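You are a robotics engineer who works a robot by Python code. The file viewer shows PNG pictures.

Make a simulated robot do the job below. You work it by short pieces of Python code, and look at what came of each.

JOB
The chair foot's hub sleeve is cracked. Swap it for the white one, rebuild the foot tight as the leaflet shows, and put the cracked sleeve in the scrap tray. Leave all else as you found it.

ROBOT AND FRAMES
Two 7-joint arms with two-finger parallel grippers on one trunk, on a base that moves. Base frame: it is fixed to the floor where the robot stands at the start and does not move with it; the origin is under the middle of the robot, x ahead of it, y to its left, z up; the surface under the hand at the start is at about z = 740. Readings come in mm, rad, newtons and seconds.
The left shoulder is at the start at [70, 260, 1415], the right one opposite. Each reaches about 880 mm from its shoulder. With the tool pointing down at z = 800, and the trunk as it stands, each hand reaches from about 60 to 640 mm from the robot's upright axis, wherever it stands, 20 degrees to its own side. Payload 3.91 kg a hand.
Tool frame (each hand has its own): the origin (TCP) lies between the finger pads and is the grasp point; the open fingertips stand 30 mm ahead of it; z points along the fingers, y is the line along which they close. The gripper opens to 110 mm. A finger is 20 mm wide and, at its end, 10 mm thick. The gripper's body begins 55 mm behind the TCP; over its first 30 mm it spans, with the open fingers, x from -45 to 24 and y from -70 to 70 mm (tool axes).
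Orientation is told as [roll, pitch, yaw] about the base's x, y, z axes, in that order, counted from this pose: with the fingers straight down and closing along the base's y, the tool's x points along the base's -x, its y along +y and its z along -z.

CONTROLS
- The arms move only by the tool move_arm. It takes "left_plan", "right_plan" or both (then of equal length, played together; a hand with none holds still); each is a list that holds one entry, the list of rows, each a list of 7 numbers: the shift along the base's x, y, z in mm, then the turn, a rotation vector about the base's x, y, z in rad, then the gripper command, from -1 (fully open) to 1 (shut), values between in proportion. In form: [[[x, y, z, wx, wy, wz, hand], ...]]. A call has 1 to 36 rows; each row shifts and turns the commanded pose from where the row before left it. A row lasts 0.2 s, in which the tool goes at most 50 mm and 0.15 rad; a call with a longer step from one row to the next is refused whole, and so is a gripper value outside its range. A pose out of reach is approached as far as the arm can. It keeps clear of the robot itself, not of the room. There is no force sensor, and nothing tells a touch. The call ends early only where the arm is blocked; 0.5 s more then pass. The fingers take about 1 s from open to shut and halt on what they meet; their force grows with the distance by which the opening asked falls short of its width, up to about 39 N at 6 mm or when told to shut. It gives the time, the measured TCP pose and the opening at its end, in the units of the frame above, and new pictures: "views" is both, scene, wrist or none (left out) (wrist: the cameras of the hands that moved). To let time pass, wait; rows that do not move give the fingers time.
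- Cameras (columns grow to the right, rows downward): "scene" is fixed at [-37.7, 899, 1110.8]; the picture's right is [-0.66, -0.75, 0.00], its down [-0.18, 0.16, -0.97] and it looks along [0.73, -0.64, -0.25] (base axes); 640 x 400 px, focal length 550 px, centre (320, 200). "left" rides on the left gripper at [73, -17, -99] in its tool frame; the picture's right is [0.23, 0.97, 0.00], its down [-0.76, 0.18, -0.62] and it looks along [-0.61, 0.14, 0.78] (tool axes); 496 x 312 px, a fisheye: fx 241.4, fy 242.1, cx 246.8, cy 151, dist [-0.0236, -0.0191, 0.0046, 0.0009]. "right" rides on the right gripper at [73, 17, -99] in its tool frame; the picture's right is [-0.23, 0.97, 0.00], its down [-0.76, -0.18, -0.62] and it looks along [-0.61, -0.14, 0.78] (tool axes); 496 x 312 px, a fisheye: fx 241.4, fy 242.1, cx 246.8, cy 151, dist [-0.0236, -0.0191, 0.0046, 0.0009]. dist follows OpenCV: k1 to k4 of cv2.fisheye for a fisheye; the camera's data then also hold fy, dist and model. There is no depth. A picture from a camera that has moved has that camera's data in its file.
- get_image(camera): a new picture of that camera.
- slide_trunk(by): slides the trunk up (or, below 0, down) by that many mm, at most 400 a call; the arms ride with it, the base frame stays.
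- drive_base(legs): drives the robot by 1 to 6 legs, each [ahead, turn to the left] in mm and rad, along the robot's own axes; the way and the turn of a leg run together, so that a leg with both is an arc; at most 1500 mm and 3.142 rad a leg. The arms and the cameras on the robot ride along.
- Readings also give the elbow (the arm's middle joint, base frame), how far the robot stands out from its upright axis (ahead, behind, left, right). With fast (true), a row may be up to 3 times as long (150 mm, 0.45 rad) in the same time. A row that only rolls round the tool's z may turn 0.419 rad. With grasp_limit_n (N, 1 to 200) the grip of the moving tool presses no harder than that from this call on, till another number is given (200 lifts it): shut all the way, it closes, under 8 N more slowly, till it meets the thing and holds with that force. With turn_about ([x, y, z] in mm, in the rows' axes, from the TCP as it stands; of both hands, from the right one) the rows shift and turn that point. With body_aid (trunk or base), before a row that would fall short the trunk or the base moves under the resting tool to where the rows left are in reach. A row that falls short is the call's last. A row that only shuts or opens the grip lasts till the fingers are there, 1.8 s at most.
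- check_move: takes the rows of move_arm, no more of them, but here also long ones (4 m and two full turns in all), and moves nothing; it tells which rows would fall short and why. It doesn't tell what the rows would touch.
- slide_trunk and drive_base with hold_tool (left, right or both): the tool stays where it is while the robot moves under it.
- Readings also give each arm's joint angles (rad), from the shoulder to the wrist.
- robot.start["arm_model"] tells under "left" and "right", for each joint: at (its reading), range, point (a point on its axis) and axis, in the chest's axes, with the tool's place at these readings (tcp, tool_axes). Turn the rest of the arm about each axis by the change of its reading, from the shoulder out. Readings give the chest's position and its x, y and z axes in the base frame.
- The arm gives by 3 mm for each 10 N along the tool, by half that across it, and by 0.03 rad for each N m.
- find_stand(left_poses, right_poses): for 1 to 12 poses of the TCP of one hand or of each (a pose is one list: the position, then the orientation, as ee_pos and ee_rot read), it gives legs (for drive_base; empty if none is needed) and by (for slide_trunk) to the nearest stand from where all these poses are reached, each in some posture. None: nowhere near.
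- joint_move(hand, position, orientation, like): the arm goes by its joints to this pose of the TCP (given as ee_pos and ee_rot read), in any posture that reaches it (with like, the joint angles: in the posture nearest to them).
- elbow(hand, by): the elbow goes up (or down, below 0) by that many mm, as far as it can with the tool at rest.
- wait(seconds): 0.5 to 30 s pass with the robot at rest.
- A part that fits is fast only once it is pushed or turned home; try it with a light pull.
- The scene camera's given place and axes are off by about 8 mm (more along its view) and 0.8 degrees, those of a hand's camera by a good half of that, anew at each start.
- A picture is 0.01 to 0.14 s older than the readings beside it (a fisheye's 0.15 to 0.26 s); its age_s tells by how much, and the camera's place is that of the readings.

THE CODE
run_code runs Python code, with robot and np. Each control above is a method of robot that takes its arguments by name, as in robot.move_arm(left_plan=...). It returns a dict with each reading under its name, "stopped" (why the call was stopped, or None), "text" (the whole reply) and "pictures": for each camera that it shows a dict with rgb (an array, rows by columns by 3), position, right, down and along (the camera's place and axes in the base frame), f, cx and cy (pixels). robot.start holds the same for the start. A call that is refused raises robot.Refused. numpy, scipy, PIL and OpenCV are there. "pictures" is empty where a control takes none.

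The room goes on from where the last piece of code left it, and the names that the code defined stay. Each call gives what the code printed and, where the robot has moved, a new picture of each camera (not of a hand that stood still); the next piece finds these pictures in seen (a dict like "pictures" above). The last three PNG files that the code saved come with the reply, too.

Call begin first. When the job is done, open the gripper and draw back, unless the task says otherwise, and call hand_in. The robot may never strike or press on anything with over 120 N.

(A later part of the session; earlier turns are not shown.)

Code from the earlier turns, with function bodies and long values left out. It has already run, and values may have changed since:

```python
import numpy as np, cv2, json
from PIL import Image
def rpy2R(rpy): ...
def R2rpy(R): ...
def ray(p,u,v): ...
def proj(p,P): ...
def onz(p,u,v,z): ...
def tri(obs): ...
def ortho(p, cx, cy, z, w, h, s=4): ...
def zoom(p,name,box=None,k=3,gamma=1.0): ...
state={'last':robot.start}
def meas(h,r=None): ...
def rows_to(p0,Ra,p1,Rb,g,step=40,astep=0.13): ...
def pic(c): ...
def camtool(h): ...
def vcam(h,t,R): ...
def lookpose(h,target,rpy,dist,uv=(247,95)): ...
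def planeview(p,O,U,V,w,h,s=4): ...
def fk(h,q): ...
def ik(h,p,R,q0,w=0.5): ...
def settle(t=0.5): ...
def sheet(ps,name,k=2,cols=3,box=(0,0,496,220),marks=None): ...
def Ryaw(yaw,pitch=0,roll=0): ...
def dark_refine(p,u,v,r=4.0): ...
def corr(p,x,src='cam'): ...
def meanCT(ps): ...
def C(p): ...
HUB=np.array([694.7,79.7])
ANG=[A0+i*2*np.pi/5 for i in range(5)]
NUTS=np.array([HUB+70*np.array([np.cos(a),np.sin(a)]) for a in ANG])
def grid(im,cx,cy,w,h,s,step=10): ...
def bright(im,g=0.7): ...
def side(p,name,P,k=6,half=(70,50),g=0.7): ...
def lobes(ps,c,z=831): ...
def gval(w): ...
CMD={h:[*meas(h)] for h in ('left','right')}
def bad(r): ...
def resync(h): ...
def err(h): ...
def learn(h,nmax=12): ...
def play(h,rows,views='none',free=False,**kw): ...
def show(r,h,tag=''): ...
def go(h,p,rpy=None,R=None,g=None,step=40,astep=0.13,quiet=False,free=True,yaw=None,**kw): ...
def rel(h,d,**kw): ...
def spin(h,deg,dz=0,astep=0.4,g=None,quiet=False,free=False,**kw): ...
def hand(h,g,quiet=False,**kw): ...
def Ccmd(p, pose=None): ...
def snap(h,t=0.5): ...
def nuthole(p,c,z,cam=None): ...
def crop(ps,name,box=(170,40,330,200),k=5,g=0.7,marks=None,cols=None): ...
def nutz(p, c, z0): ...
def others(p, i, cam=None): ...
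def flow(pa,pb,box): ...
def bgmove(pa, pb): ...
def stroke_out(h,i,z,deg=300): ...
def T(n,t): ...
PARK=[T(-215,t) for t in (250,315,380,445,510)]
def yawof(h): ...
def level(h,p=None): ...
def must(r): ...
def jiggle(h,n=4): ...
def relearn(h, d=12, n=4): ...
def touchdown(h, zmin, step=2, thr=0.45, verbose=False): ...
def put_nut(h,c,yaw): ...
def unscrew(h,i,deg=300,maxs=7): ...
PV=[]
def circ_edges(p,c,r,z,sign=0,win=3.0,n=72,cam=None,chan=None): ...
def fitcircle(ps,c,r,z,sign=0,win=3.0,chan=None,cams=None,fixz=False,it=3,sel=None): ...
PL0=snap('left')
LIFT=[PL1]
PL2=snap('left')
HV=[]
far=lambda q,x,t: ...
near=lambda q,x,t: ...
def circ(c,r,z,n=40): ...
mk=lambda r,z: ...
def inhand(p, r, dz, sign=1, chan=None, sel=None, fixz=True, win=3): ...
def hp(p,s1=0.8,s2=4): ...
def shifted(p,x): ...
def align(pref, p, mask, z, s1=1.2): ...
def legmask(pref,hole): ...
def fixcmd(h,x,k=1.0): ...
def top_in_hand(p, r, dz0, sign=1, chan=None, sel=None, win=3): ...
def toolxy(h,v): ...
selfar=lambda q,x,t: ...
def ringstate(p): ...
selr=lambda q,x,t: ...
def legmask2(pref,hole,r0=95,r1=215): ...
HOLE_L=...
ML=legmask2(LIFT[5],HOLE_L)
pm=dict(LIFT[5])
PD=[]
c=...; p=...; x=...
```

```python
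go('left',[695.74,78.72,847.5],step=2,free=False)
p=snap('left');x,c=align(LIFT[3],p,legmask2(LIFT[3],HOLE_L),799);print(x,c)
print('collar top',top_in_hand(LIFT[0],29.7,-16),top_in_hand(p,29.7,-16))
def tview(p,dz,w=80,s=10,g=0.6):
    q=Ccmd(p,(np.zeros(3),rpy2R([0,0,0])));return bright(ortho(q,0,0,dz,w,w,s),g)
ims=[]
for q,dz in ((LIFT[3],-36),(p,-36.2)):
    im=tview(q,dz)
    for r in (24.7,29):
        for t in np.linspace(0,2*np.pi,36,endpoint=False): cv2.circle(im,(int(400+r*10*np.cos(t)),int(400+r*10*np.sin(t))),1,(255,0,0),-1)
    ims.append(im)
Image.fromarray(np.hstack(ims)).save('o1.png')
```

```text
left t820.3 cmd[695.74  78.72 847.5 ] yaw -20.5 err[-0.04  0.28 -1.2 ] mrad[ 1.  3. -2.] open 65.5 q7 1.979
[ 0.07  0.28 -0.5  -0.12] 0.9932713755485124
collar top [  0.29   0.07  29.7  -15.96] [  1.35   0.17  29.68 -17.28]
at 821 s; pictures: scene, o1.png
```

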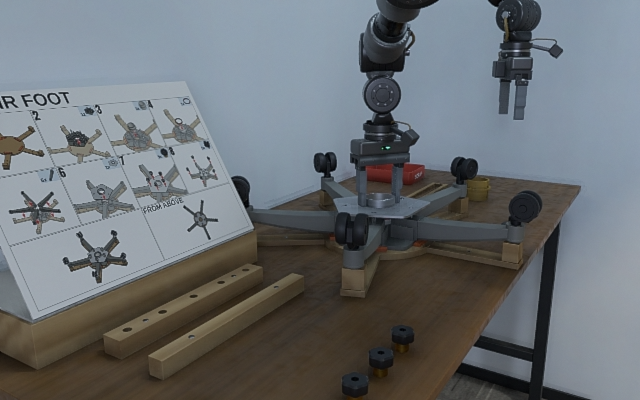

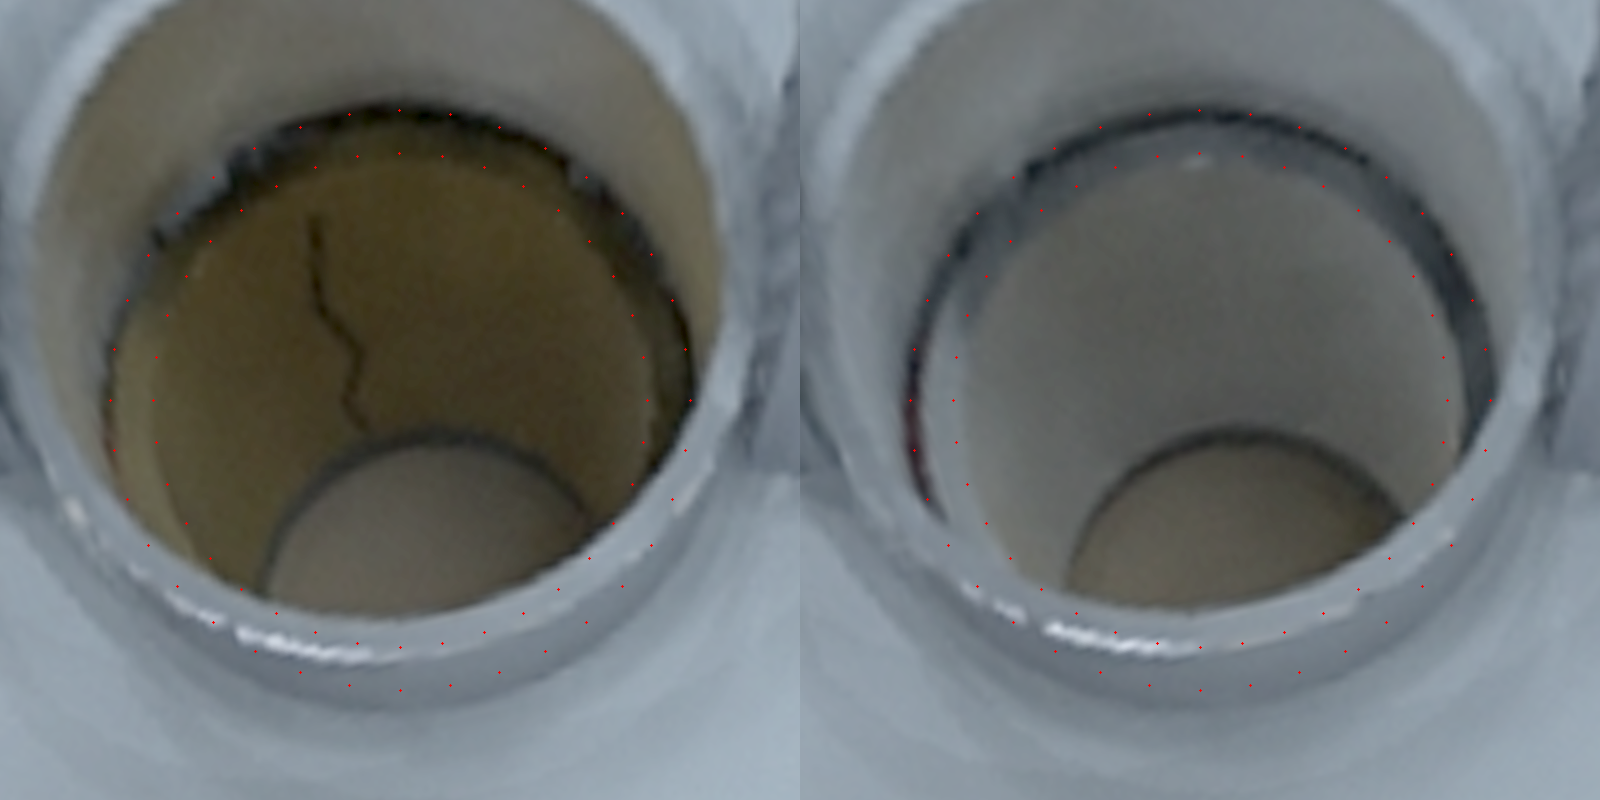

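```python
rel('left',np.r_[toolxy('left',[-0.2,-1.3]),0.8],free=False)
p=snap('left');x,c=align(LIFT[3],p,legmask2(LIFT[3],HOLE_L),799);print(x,c);pA=p
for zz,k in ((846,3),(844,2),(842,2)):
    go('left',[*CMD['left'][0][:2],zz],step=1.5,free=False,quiet=True);p=snap('left');PD.append(p)
    x,c=align(LIFT[k],p,legmask2(LIFT[k],HOLE_L),799);print(zz,x,round(c,2),err('left')[0],'slip',flow(PL2,p,(96,30,112,70)))
    if x[2]>1.8: print('stopped following');break
ims=[]
for q in (pA,p):
    im=tview(q,811.2-q['cmd'][0][2])
    for r in (24.7,29):
        for t in np.linspace(0,2*np.pi,36,endpoint=False): cv2.circle(im,(int(400+r*10*np.cos(t)),int(400+r*10*np.sin(t))),1,(255,0,0),-1)
    ims.append(im)
Image.fromarray(np.hstack(ims)).save('o1.png')
crop([LIFT[2],p],'n.png',box=(120,0,360,175),k=4)
```

```text
left t821.6 cmd[695.1   77.57 848.3 ] yaw -20.5 err[-0.3   1.03 -0.8 ] mrad[-1. -1.  5.] open 65.5 q7 1.991
[ 0.53  1.17 -0.27  0.5 ] 0.9904332963607255
846 [-0.32  0.77 -0.19  0.3 ] 0.99 [-1.3  -0.07 -1.1 ] slip [-0.69 -0.06]
844 [0.15 1.07 0.22 0.5 ] 0.98 [ 0.    1.53 -1.  ] slip [-0.71 -0.06]
842 [0.56 1.19 0.35 0.6 ] 0.99 [-0.5   1.63  0.4 ] slip [-0.72 -0.04]
at 825 s; pictures: scene, left, o1.png, n.png
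```

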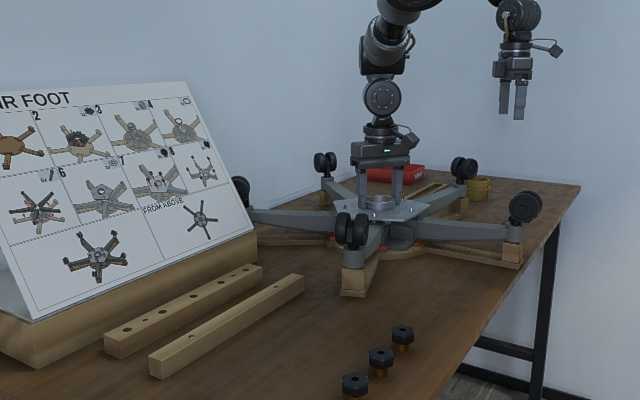

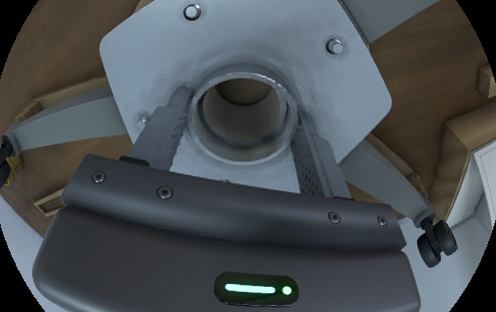

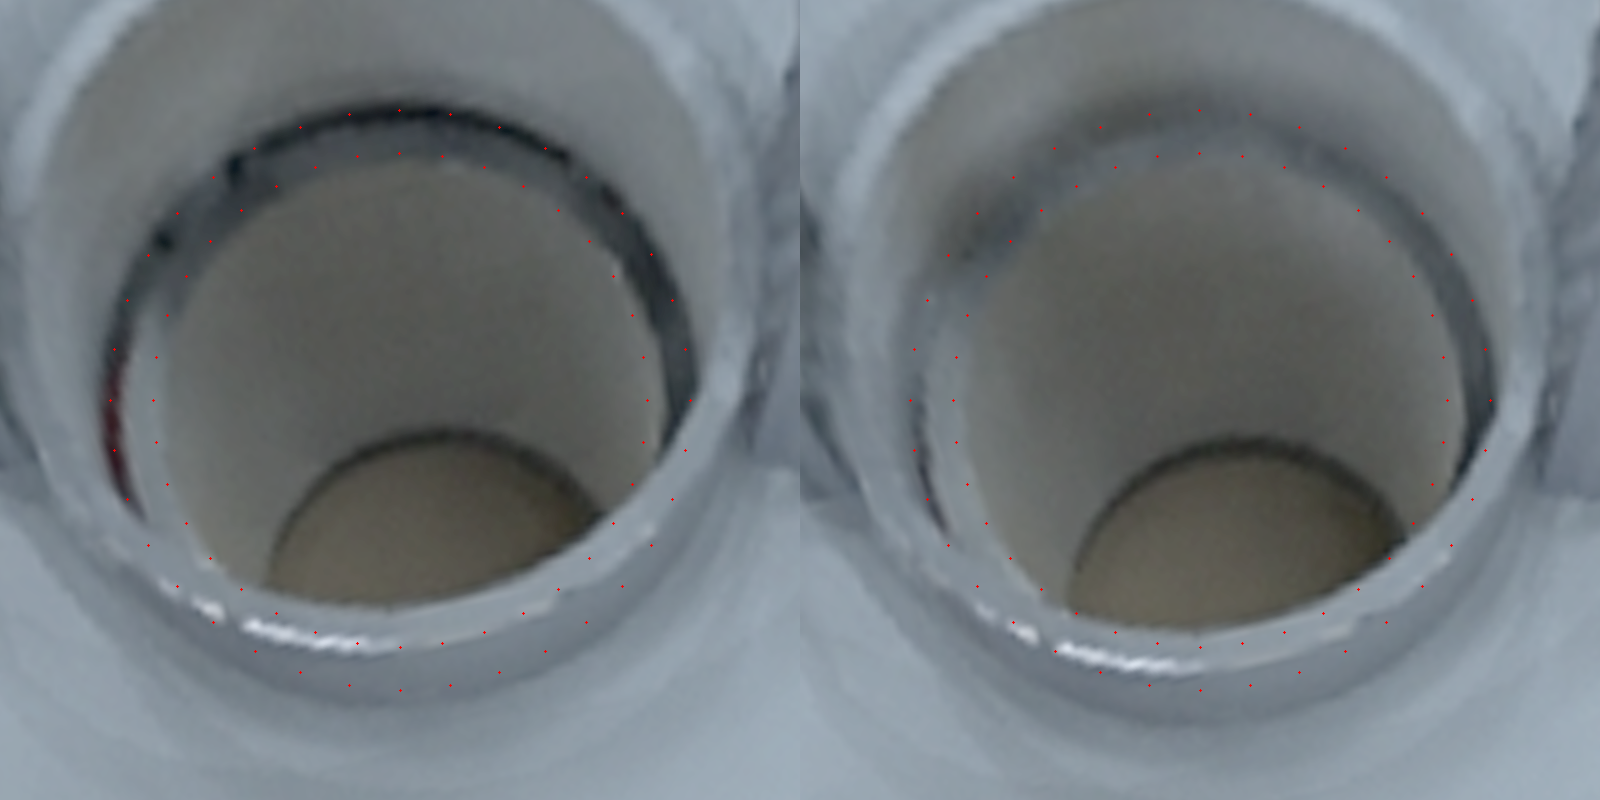

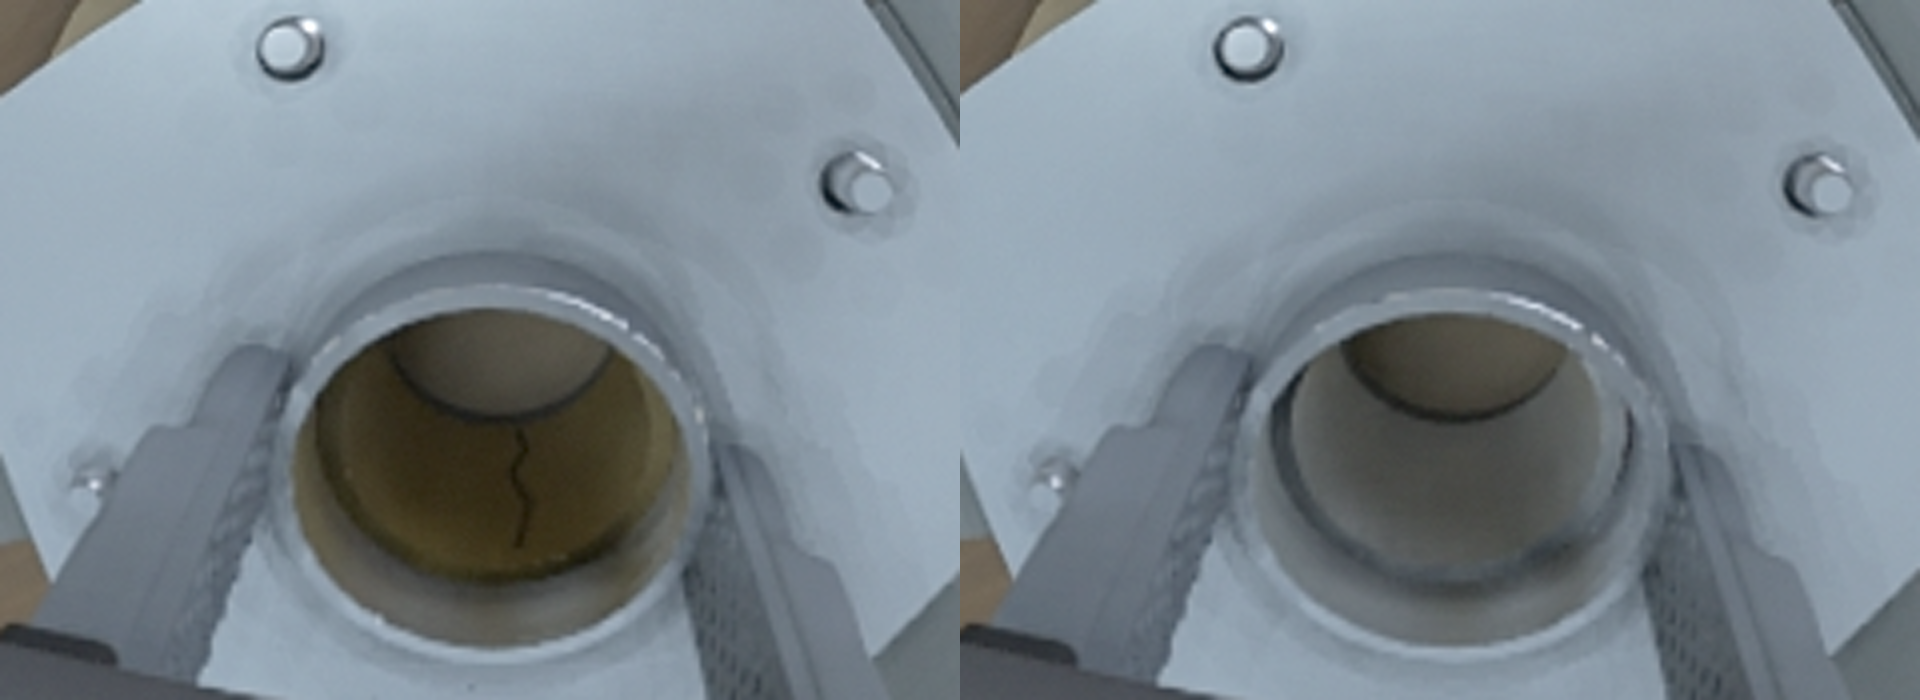

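```python
rel('left',[0.3,0.5,0],free=False,quiet=True)
for zz,k in ((839,1),(836.5,0),(834.5,0),(832.5,0),(830.5,0)):
    go('left',[*CMD['left'][0][:2],zz],step=1.5,free=False,quiet=True);p=snap('left');PD.append(p)
    x,c=align(LIFT[k],p,legmask2(LIFT[k],HOLE_L),799);print(zz,x,round(c,2),'true',round(zz+x[2],2),'slip',flow(PL2,p,(96,30,112,70)))
    if x[2]>2.2: print('stopped following');break
go('left',[*CMD['left'][0][:2],zz+x[2]-1],free=False)
hand('left',gval(80));pR=snap('left')
go('left',[*HUB,900],yaw=-20,g=gval(90),step=15,quiet=True);PV2=[snap('left')]
for k in range(3): spin('left',-85,free=True,quiet=True);PV2.append(snap('left'))
spin('left',255,free=True,quiet=True)
for nm,ps in (('before',PV),('now',PV2)):
    cs=[Ccmd(q) for q in ps]
    print(nm,'collar outer',fitcircle(ps,HUB,32.7,819,-1,win=2,cams=cs),'inner',fitcircle(ps,HUB,29.6,819,1,win=2,cams=cs))
crop([PL0,pR],'n.png',box=(90,0,400,200),k=3)
ims=[grid(bright(ortho(Ccmd(p),*HUB,802,240,240,3.5)),*HUB,240,240,3.5,20) for p in PV2]
Image.fromarray(np.vstack([np.hstack(ims[:2]),np.hstack(ims[2:])])).save('o1.png')
```

```text
839 [0.89 0.67 0.37 0.57] 0.99 true 839.37 slip [-0.71 -0.06]
836.5 [1.03 0.57 0.27 0.47] 0.99 true 836.77 slip [-0.68 -0.07]
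834.5 [0.86 0.39 1.08 0.59] 0.99 true 835.58 slip [-0.43 -0.22]
832.5 [1.04 0.66 2.08 0.46] 0.99 true 834.58 slip [-0.23 -0.23]
830.5 [1.03 0.7  4.09 0.43] 0.99 true 834.59 slip [-0.18 -0.25]
stopped following
left t831.9 cmd[695.4   78.07 833.59] yaw -20.5 err[ 0.6  -0.07  0.71] mrad[ 0. -4.  3.] open 65.5 q7 1.95
left t833.0 cmd[695.4   78.07 833.59] yaw -20.5 err[ 1.3  -0.77 -0.29] mrad[-0. -4.  3.] open 79.4 q7 1.943
before collar outer (array([695.05,  80.46,  32.73, 818.35]), 0.21524966394666564) inner (array([695.01,  80.32,  29.54, 818.92]), 0.19948165106219418)
now collar outer (array([694.97,  78.24,  32.69, 818.57]), 0.23165364030173097) inner (array([694.89,  78.21,  29.67, 818.82]), 0.19572553242064217)
at 844 s; pictures: scene, left, n.png, o1.png
```

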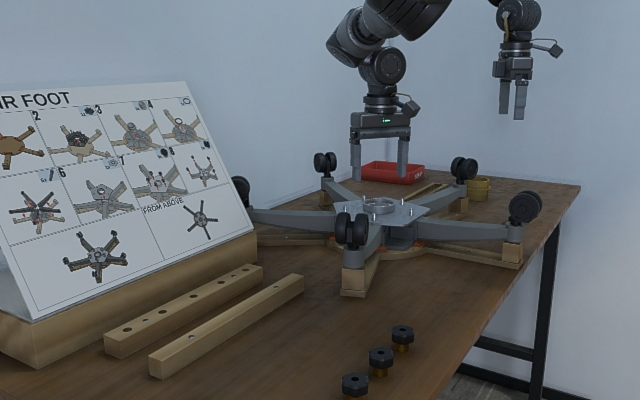

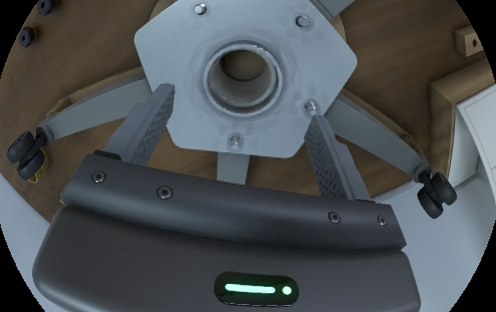

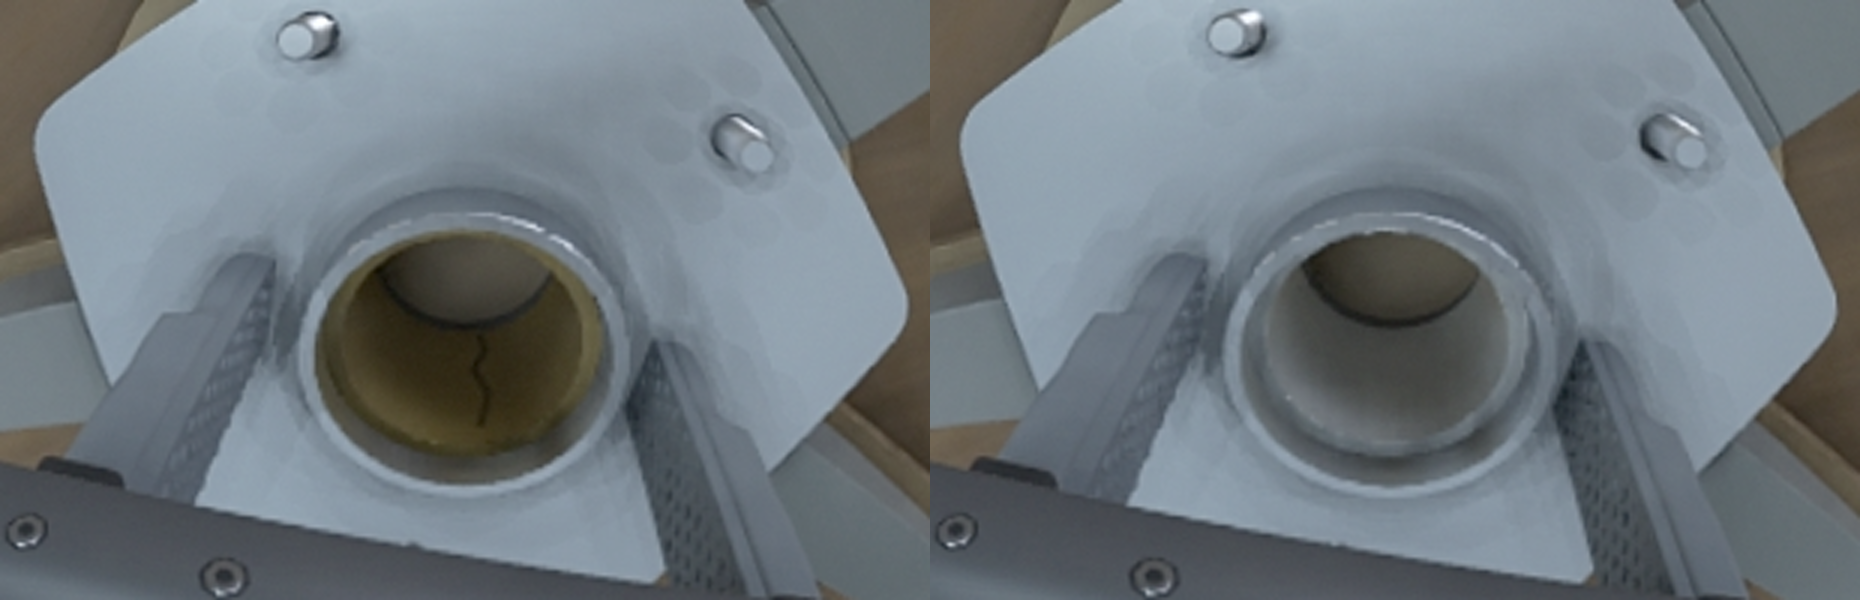

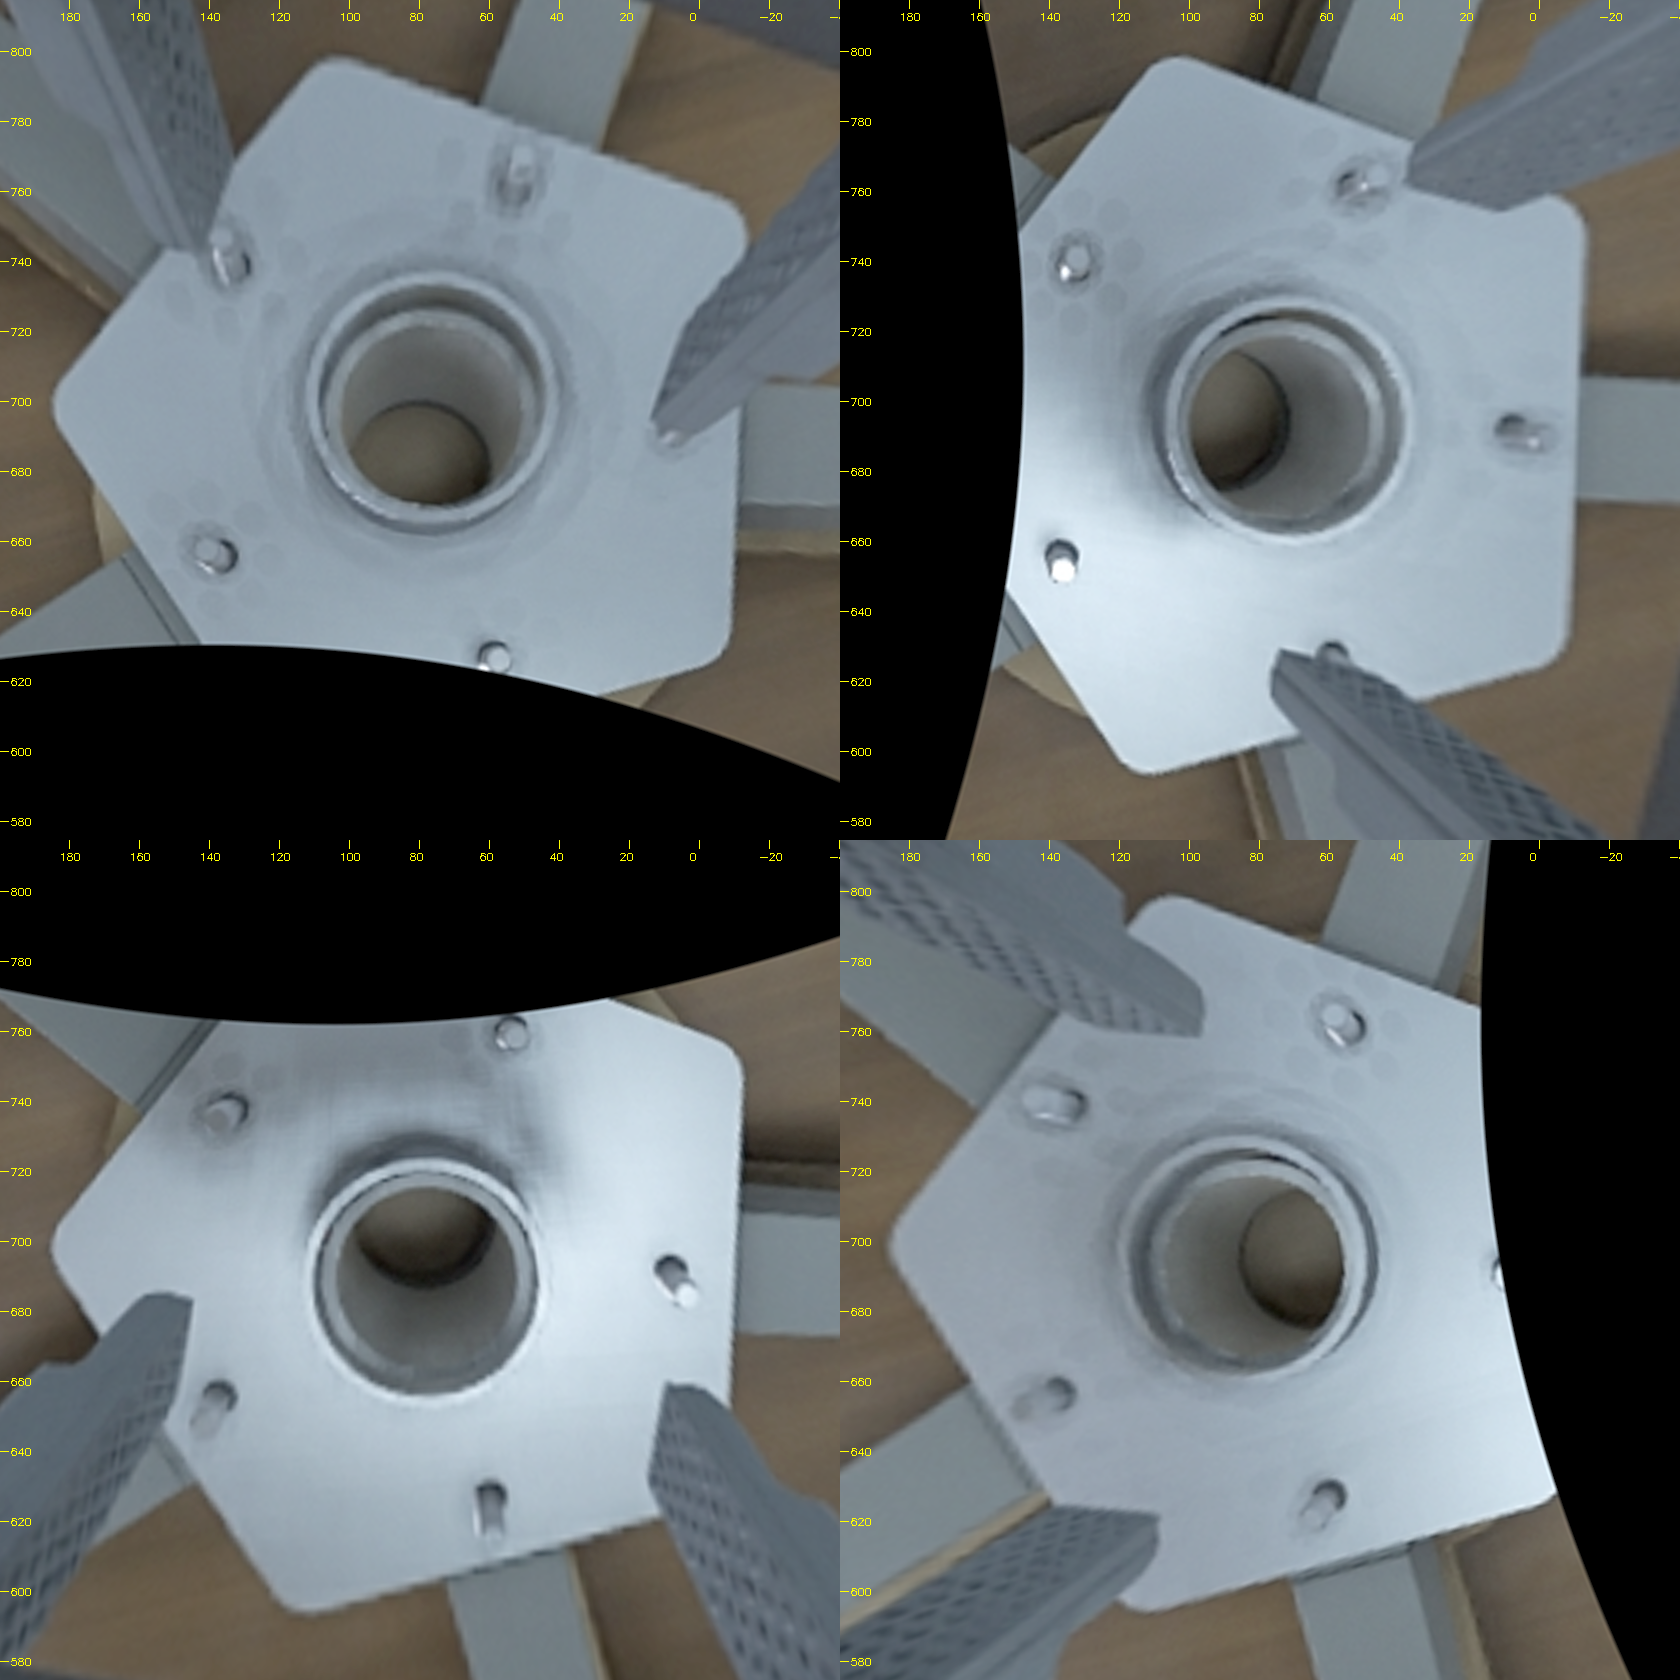

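```python
REF={};Y0={'left':-20.0,'right':295.0}
hand('left',gval(44),quiet=True)
for i in (4,3,0):
    must(go('left',[*NUTS[i],890],yaw=-20,quiet=True));go('left',[*NUTS[i],864],step=10,quiet=True);a=snap('left')
    go('left',[*NUTS[i],850],step=10,quiet=True);b=snap('left');REF[i]=(a,b)
    go('left',[*NUTS[i],890],quiet=True)
ims=[]
for k in (0,1):
    row=[]
    for i in (4,3,0):
        p=REF[i][k];im=ortho(Ccmd(p),*NUTS[i],816,30,30,20).astype(float);im=np.clip((im-im.mean())*2.2+128,0,255).astype(np.uint8)
        for t in np.linspace(0,2*np.pi,24,endpoint=False): cv2.circle(im,(int(300+80*np.cos(t)),int(300+80*np.sin(t))),1,(255,0,0),-1)
        row.append(im)
    ims.append(np.hstack(row))
Image.fromarray(np.vstack(ims)).save('o1.png')
crop([REF[i][0] for i in (4,3,0)],'n.png',box=(0,0,496,210),k=2,cols=1)
```

```text
at 861 s; pictures: scene, left, o1.png, n.png
```

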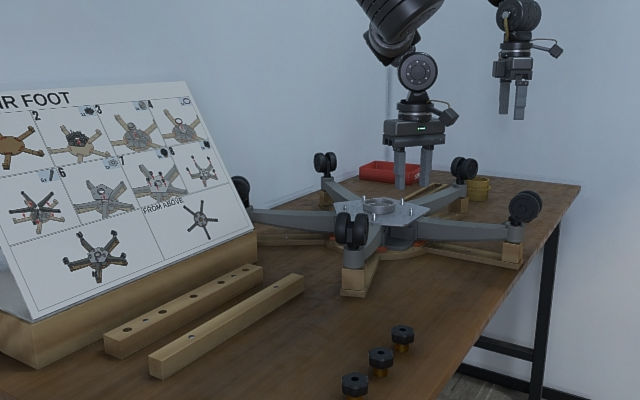

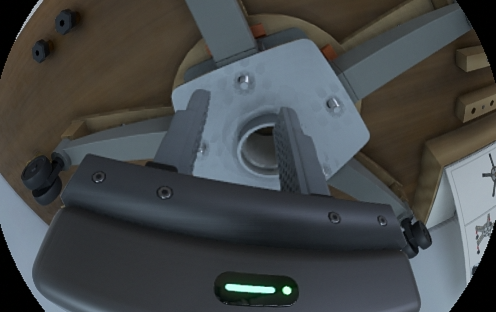

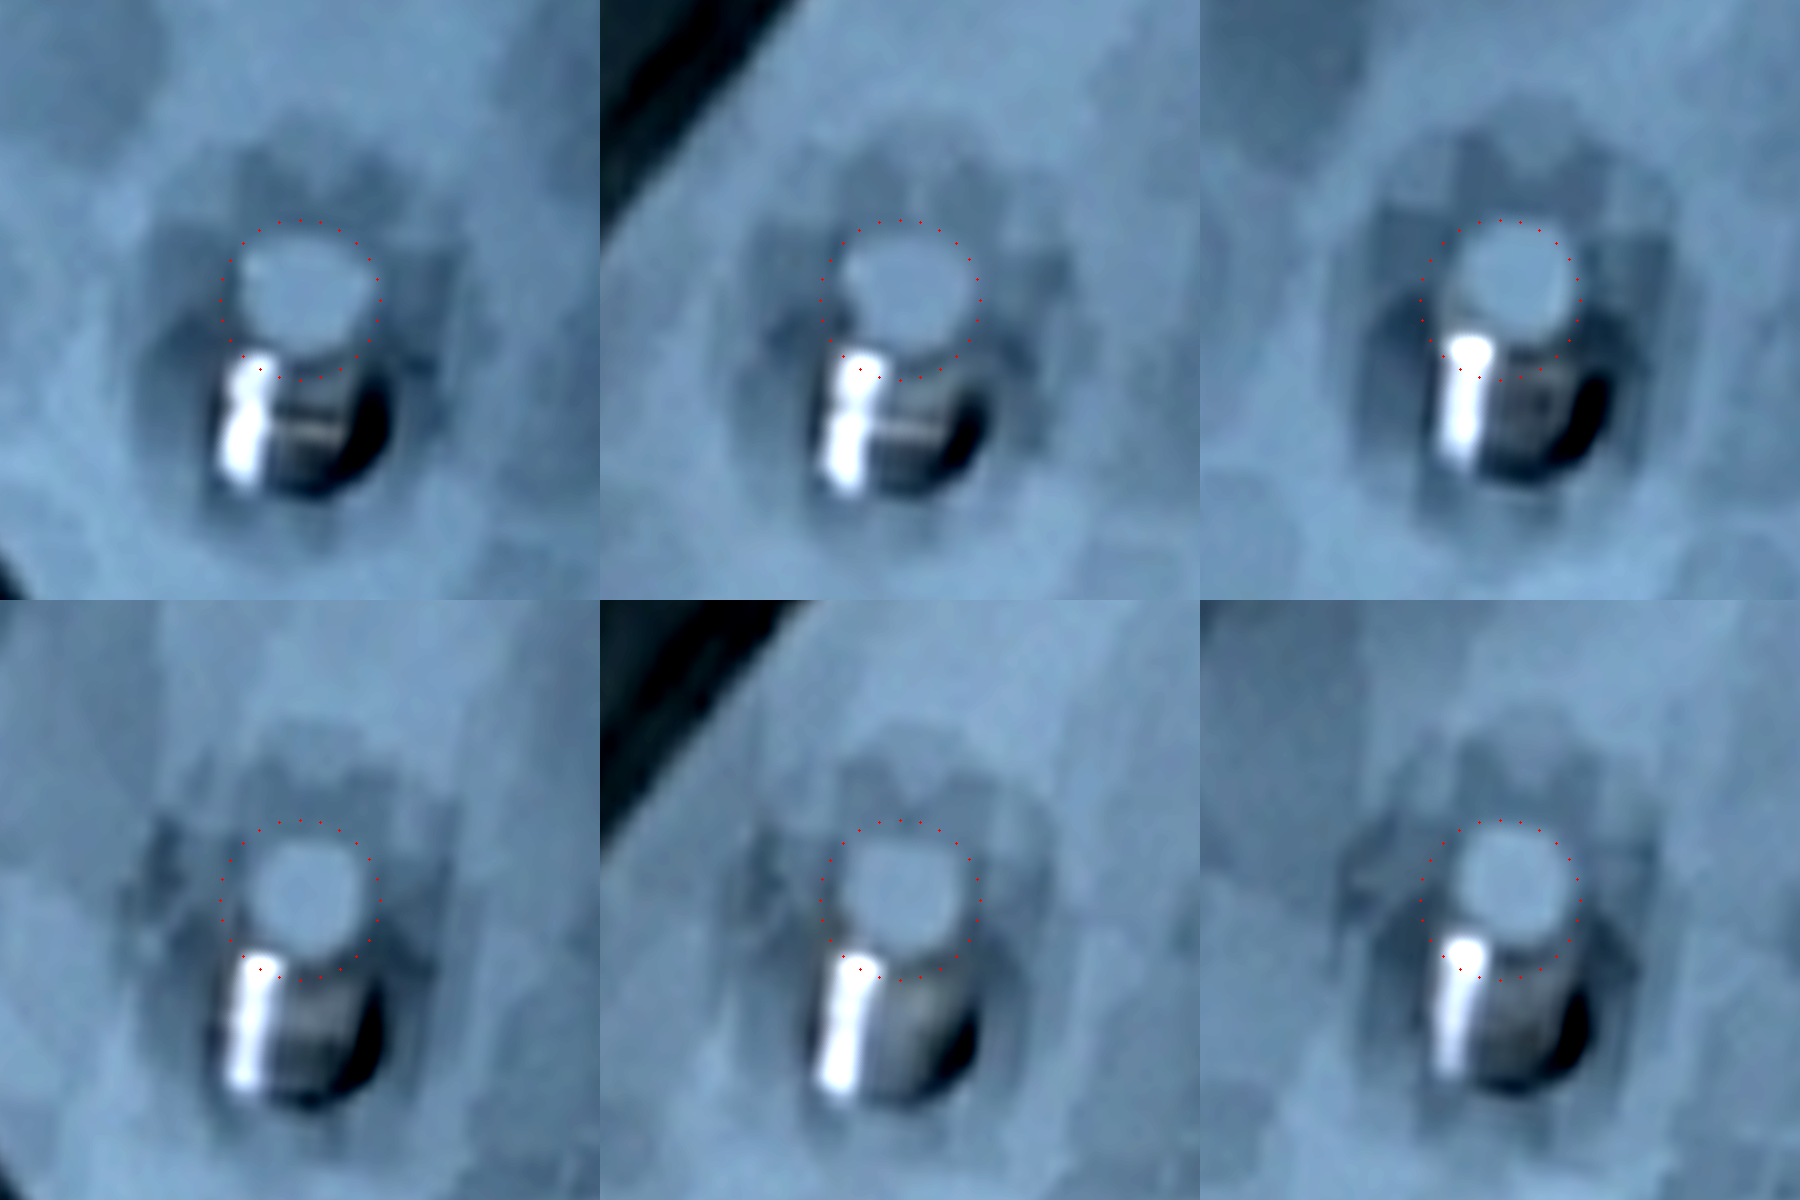

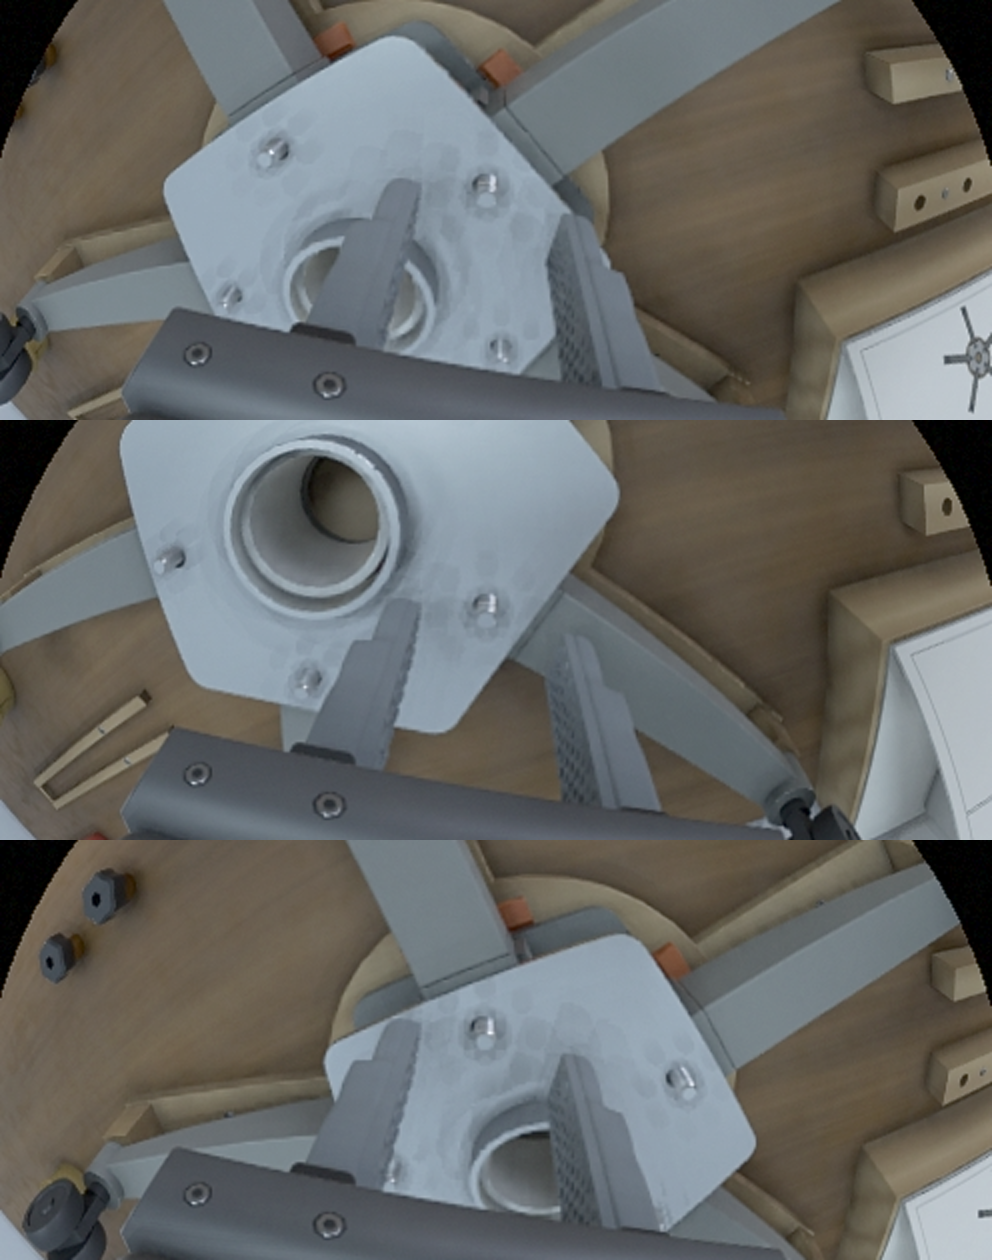

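```python
def o2obs(p,j,i,z=798,s=4.2,w=200):
    P=np.array([HUB[0]-(i-w*s/2)/s,HUB[1]-(j-w*s/2)/s,z]);q=C(p);return (q,*proj(q,P))
print(tri([o2obs(HV[0],730,403),o2obs(HV[1],717,452),o2obs(HV[2],763,469),o2obs(HV[3],784,425)]))
print(tri([o2obs(HV[0],521,81),o2obs(HV[1],509,130),o2obs(HV[2],556,149),o2obs(HV[3],574,103)]))
def getnut(h,c,yaw):
    must(go(h,[*CMD[h][0][:2],965],quiet=True,g=gval(44)));must(go(h,[*c,965],yaw=yaw,quiet=True))
    must(go(h,[*c,822],step=30,quiet=True));relearn(h);must(go(h,[*c,812],step=8,yaw=yaw,quiet=True))
    p=snap(h);uv,P=nuthole(p,c,769);print('seen',P[:2]-c)
    if np.linalg.norm(P[:2]-c)>4: raise RuntimeError('nut not where expected')
    go(h,[*P[:2],784.5],step=8,quiet=True,free=False)
    p=snap(h);uv,P=nuthole(p,P[:2],769);d=P[:2]-CMD[h][0][:2];print('low',d)
    if np.linalg.norm(d)>0.5: rel(h,[*d,0],free=False,quiet=True)
    hand(h,1.0,quiet=True,grasp_limit_n=200);print('open',state['last'][h+'_opening'])
    rel(h,[0,0,25],step=8,quiet=True,free=False);p=snap(h)
    uv,P=nuthole(p,CMD[h][0][:2],CMD[h][0][2]-15.3);print('hole px',uv,'offset',P[:2]-CMD[h][0][:2])
    must(go(h,[*CMD[h][0][:2],965],quiet=True));return p
pn=getnut('left',PARK[4],15.3)
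crop([pn],'n.png',k=5)
```

```text
(array([691.53,   9.46, 817.65]), [0.8, 0.5, 0.6, 0.7])
(array([760.2 ,  53.97, 817.76]), [0.7, 0.6, 0.7, 0.6])
relearn [-0.56  0.38 -0.32] [-1.  3. -5.]
seen [0.65 0.15]
low [-0.75 -0.64]
open 30.4
hole px [241.93 123.55] offset [-0.16 -0.18]
at 878 s; pictures: scene, left, n.png
```

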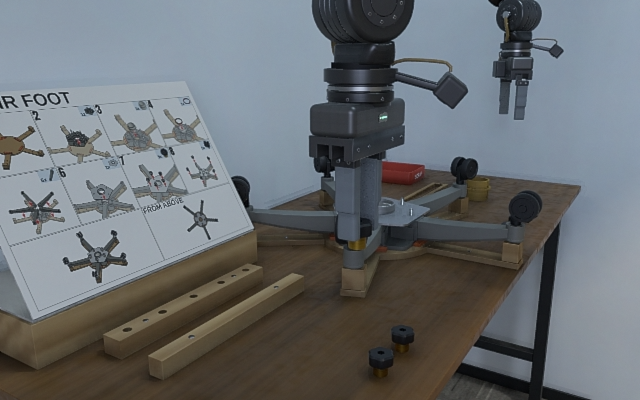

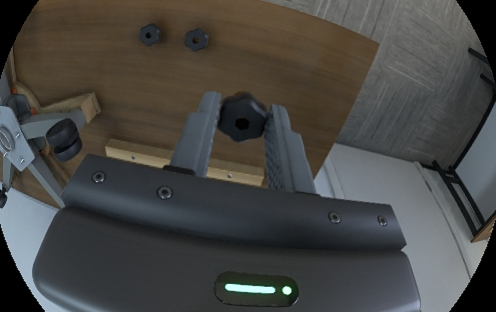

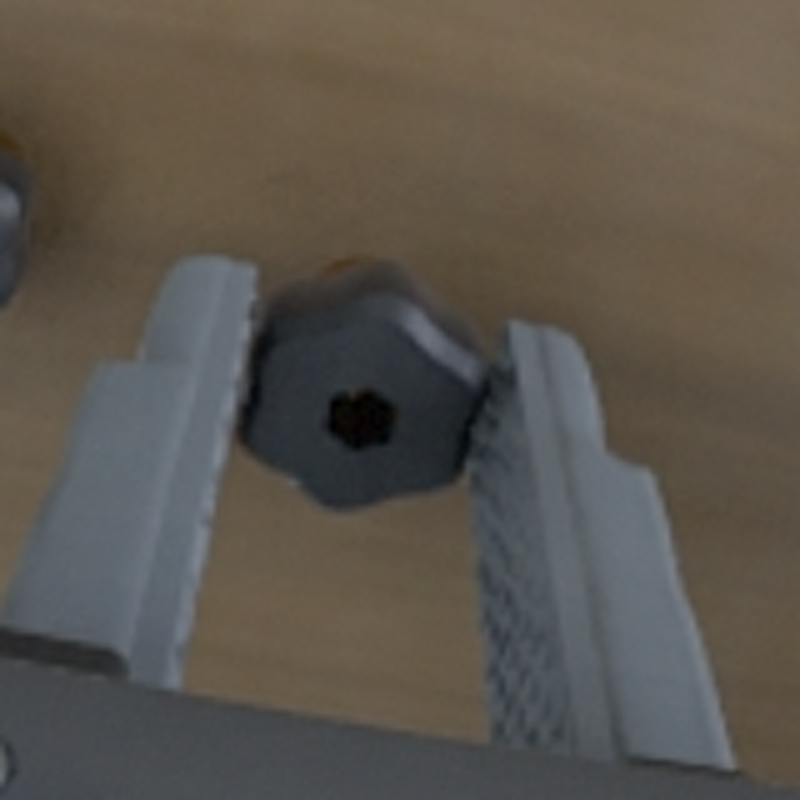

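```python
HOLE_N={'left':[(40,320),(50,150),(85,148),(143,158),(165,105),(185,82),(240,84),(298,102),(318,140),(340,188),(412,198),(420,320)],
        'right':[(80,320),(90,208),(155,195),(175,135),(198,103),(230,84),(300,84),(322,108),(360,168),(440,158),(496,160),(496,320)]}
def platemask(pref,h,r=125):
    m=np.zeros((312,496),np.uint8);cv2.fillPoly(m,[np.round(proj(Ccmd(pref),circ(HUB,r,802,60))).astype(np.int32)],1)
    m[:5]=0;cv2.fillPoly(m,[np.array(HOLE_N[h],np.int32)],0)
    J,I=np.meshgrid(np.arange(496),np.arange(312));m[np.hypot(J-247,I-151)>238]=0;return m
SOFF={4:[-0.15,-0.1],3:[-0.05,-0.25],0:[0.5,-0.65]}
def offer(h,i):
    ref=REF[i][0];c=NUTS[i]+SOFF[i];M=platemask(ref,h);yaw=Y0[h]
    must(go(h,[*c,890],step=25,quiet=True,yaw=yaw));go(h,[*c,865],step=8,quiet=True,yaw=yaw)
    for it in range(4):
        p=snap(h);x,cc=align(ref,p,M,802);uv,P=nuthole(p,CMD[h][0][:2],CMD[h][0][2]-15.3);off=P[:2]-CMD[h][0][:2]
        fixcmd(h,x);d=c-off*0.7-CMD[h][0][:2];print('align',x,round(cc,2),'nut off',off,'d',d)
        if np.abs(d).max()<0.45: break
        go(h,[*(CMD[h][0][:2]+d),864],free=False,quiet=True)
    xy=CMD[h][0][:2].copy()
    for zz in (861,858.5,856,853.5,851,849,847):
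        go(h,[*xy,zz],step=1.5,free=False,quiet=True);p=snap(h)
        ref=REF[i][0] if zz>857 else REF[i][1];x,cc=align(ref,p,platemask(ref,h),802)
        print(zz,x,round(cc,2),'true',round(zz+x[2],2),'read',meas(h)[0][2],'hole',nuthole(p,xy,zz-15.3)[0])
        if x[2]>2.0: break
    return zz+x[2],p
must(go('left',[*NUTS[4],965],yaw=-20,quiet=True))
zt,p=offer('left',4);crop([p],'n.png',k=5)
```

```text
align [-0.9   0.37  0.96  0.2 ] 0.98 nut off [-0.4  -0.06] d [ 1.23 -0.27]
align [-0.45 -0.35 -0.03  0.07] 0.99 nut off [-0.43 -0.12] d [0.48 0.38]
align [ 0.43  0.27 -0.27  0.12] 0.99 nut off [-0.4  -0.07] d [-0.45 -0.3 ]
align [ 0.56  0.18  0.51 -0.05] 0.99 nut off [-0.4  -0.13] d [-0.56 -0.13]
861 [-1.13  0.14  0.   -0.02] 0.98 true 861.0 read 859.0 hole [241.86 123.29]
858.5 [-1.17  0.12  0.55 -0.  ] 0.97 true 859.05 read 858.2 hole [241.89 123.27]
856 [-0.99 -0.11 -0.19 -0.19] 0.98 true 855.81 read 855.2 hole [241.87 123.28]
853.5 [-1.41  0.07  0.24 -0.14] 0.98 true 853.74 read 853.9 hole [241.89 123.24]
851 [-1.4   0.07  2.72 -0.15] 0.98 true 853.72 read 853.9 hole [241.87 123.23]
at 894 s; pictures: scene, left, n.png
```

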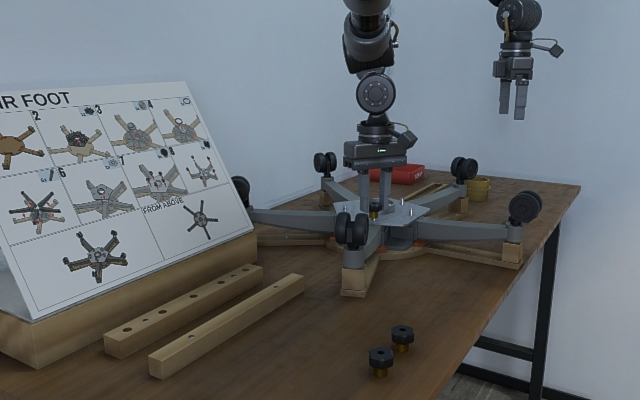

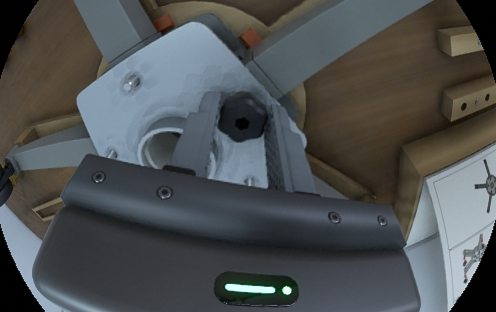

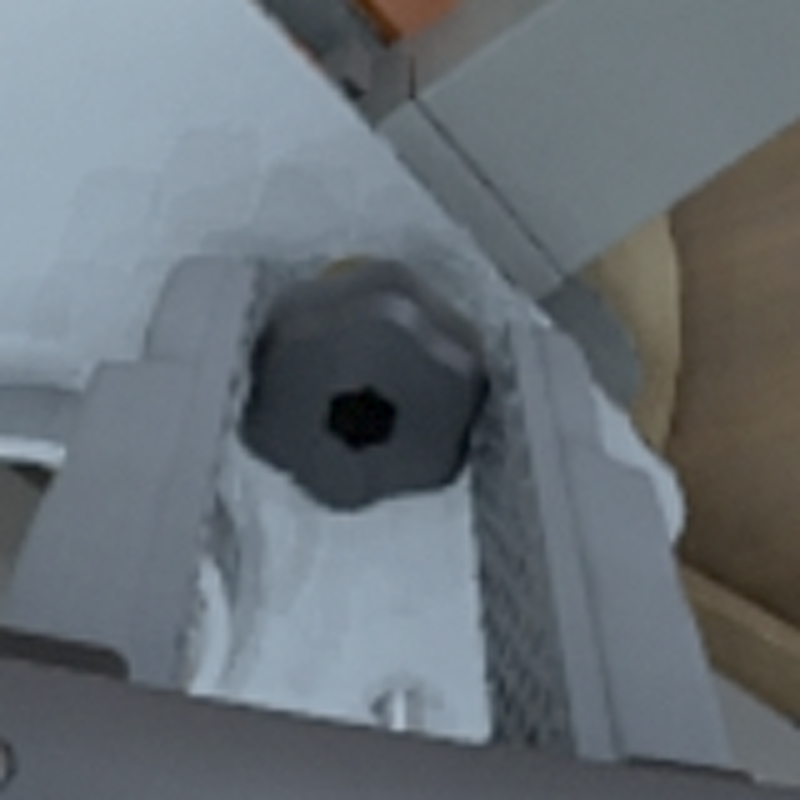

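```python
def lagz(h): return err(h)[1][2]*1000
r=must(spin('left',-240,dz=-0.8,astep=0.25));pa=snap('left');print(nuthole(pa,NUTS[4],CMD['left'][0][2]-14)[0],meas('left')[0])
za=meas('left')[0][2]
go('left',[*CMD['left'][0][:2],za],free=False,quiet=True);pa=snap('left')
rel('left',[0,0,2.2],free=False);pb=snap('left');print('pull',bgmove(pa,pb),meas('left')[0])
rel('left',[0,0,-2.2],free=False,quiet=True)
hand('left',gval(42))
must(spin('left',240));p=snap('left');x,cc=align(REF[4][1],p,platemask(REF[4][1],'left'),802);print(x,cc)
fixcmd('left',x);p['cmd']=(CMD['left'][0].copy(),CMD['left'][1].copy());print('nut top',nutz(p,NUTS[4]+SOFF[4],837))
crop([pa,p],'n.png',k=5)
```

```text
left t897.8 cmd[656.19 138.06 850.2 ] yaw 100.2 err[ 1.21 -1.06  3.9 ] mrad[-1. -2. -1.] open 30.4 q7 -1.97
[241.78 123.19] [657.4 137.  854.1]
left t899.8 cmd[656.19 138.06 856.3 ] yaw 100.2 err[ 1.31 -0.86 -2.1 ] mrad[-3. -3. -1.] open 30.4 q7 -1.967
pull [0.1  0.08 0.08] [657.5 137.5 854.2]
left t901.6 cmd[656.19 138.06 854.1 ] yaw 100.2 err[-0.29  0.14  1.  ] mrad[-3. -3. -1.] open 42.4 q7 -1.967
left t904.3 cmd[656.19 138.06 854.1 ] yaw -19.8 err[-0.59  0.44 -0.7 ] mrad[-2. -0.  3.] open 42.4 q7 1.543
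[-0.21 -0.55  0.34 -0.16] 0.9732205810019305
nut top (835.3, 0.02)
at 905 s; pictures: scene, left, n.png
```

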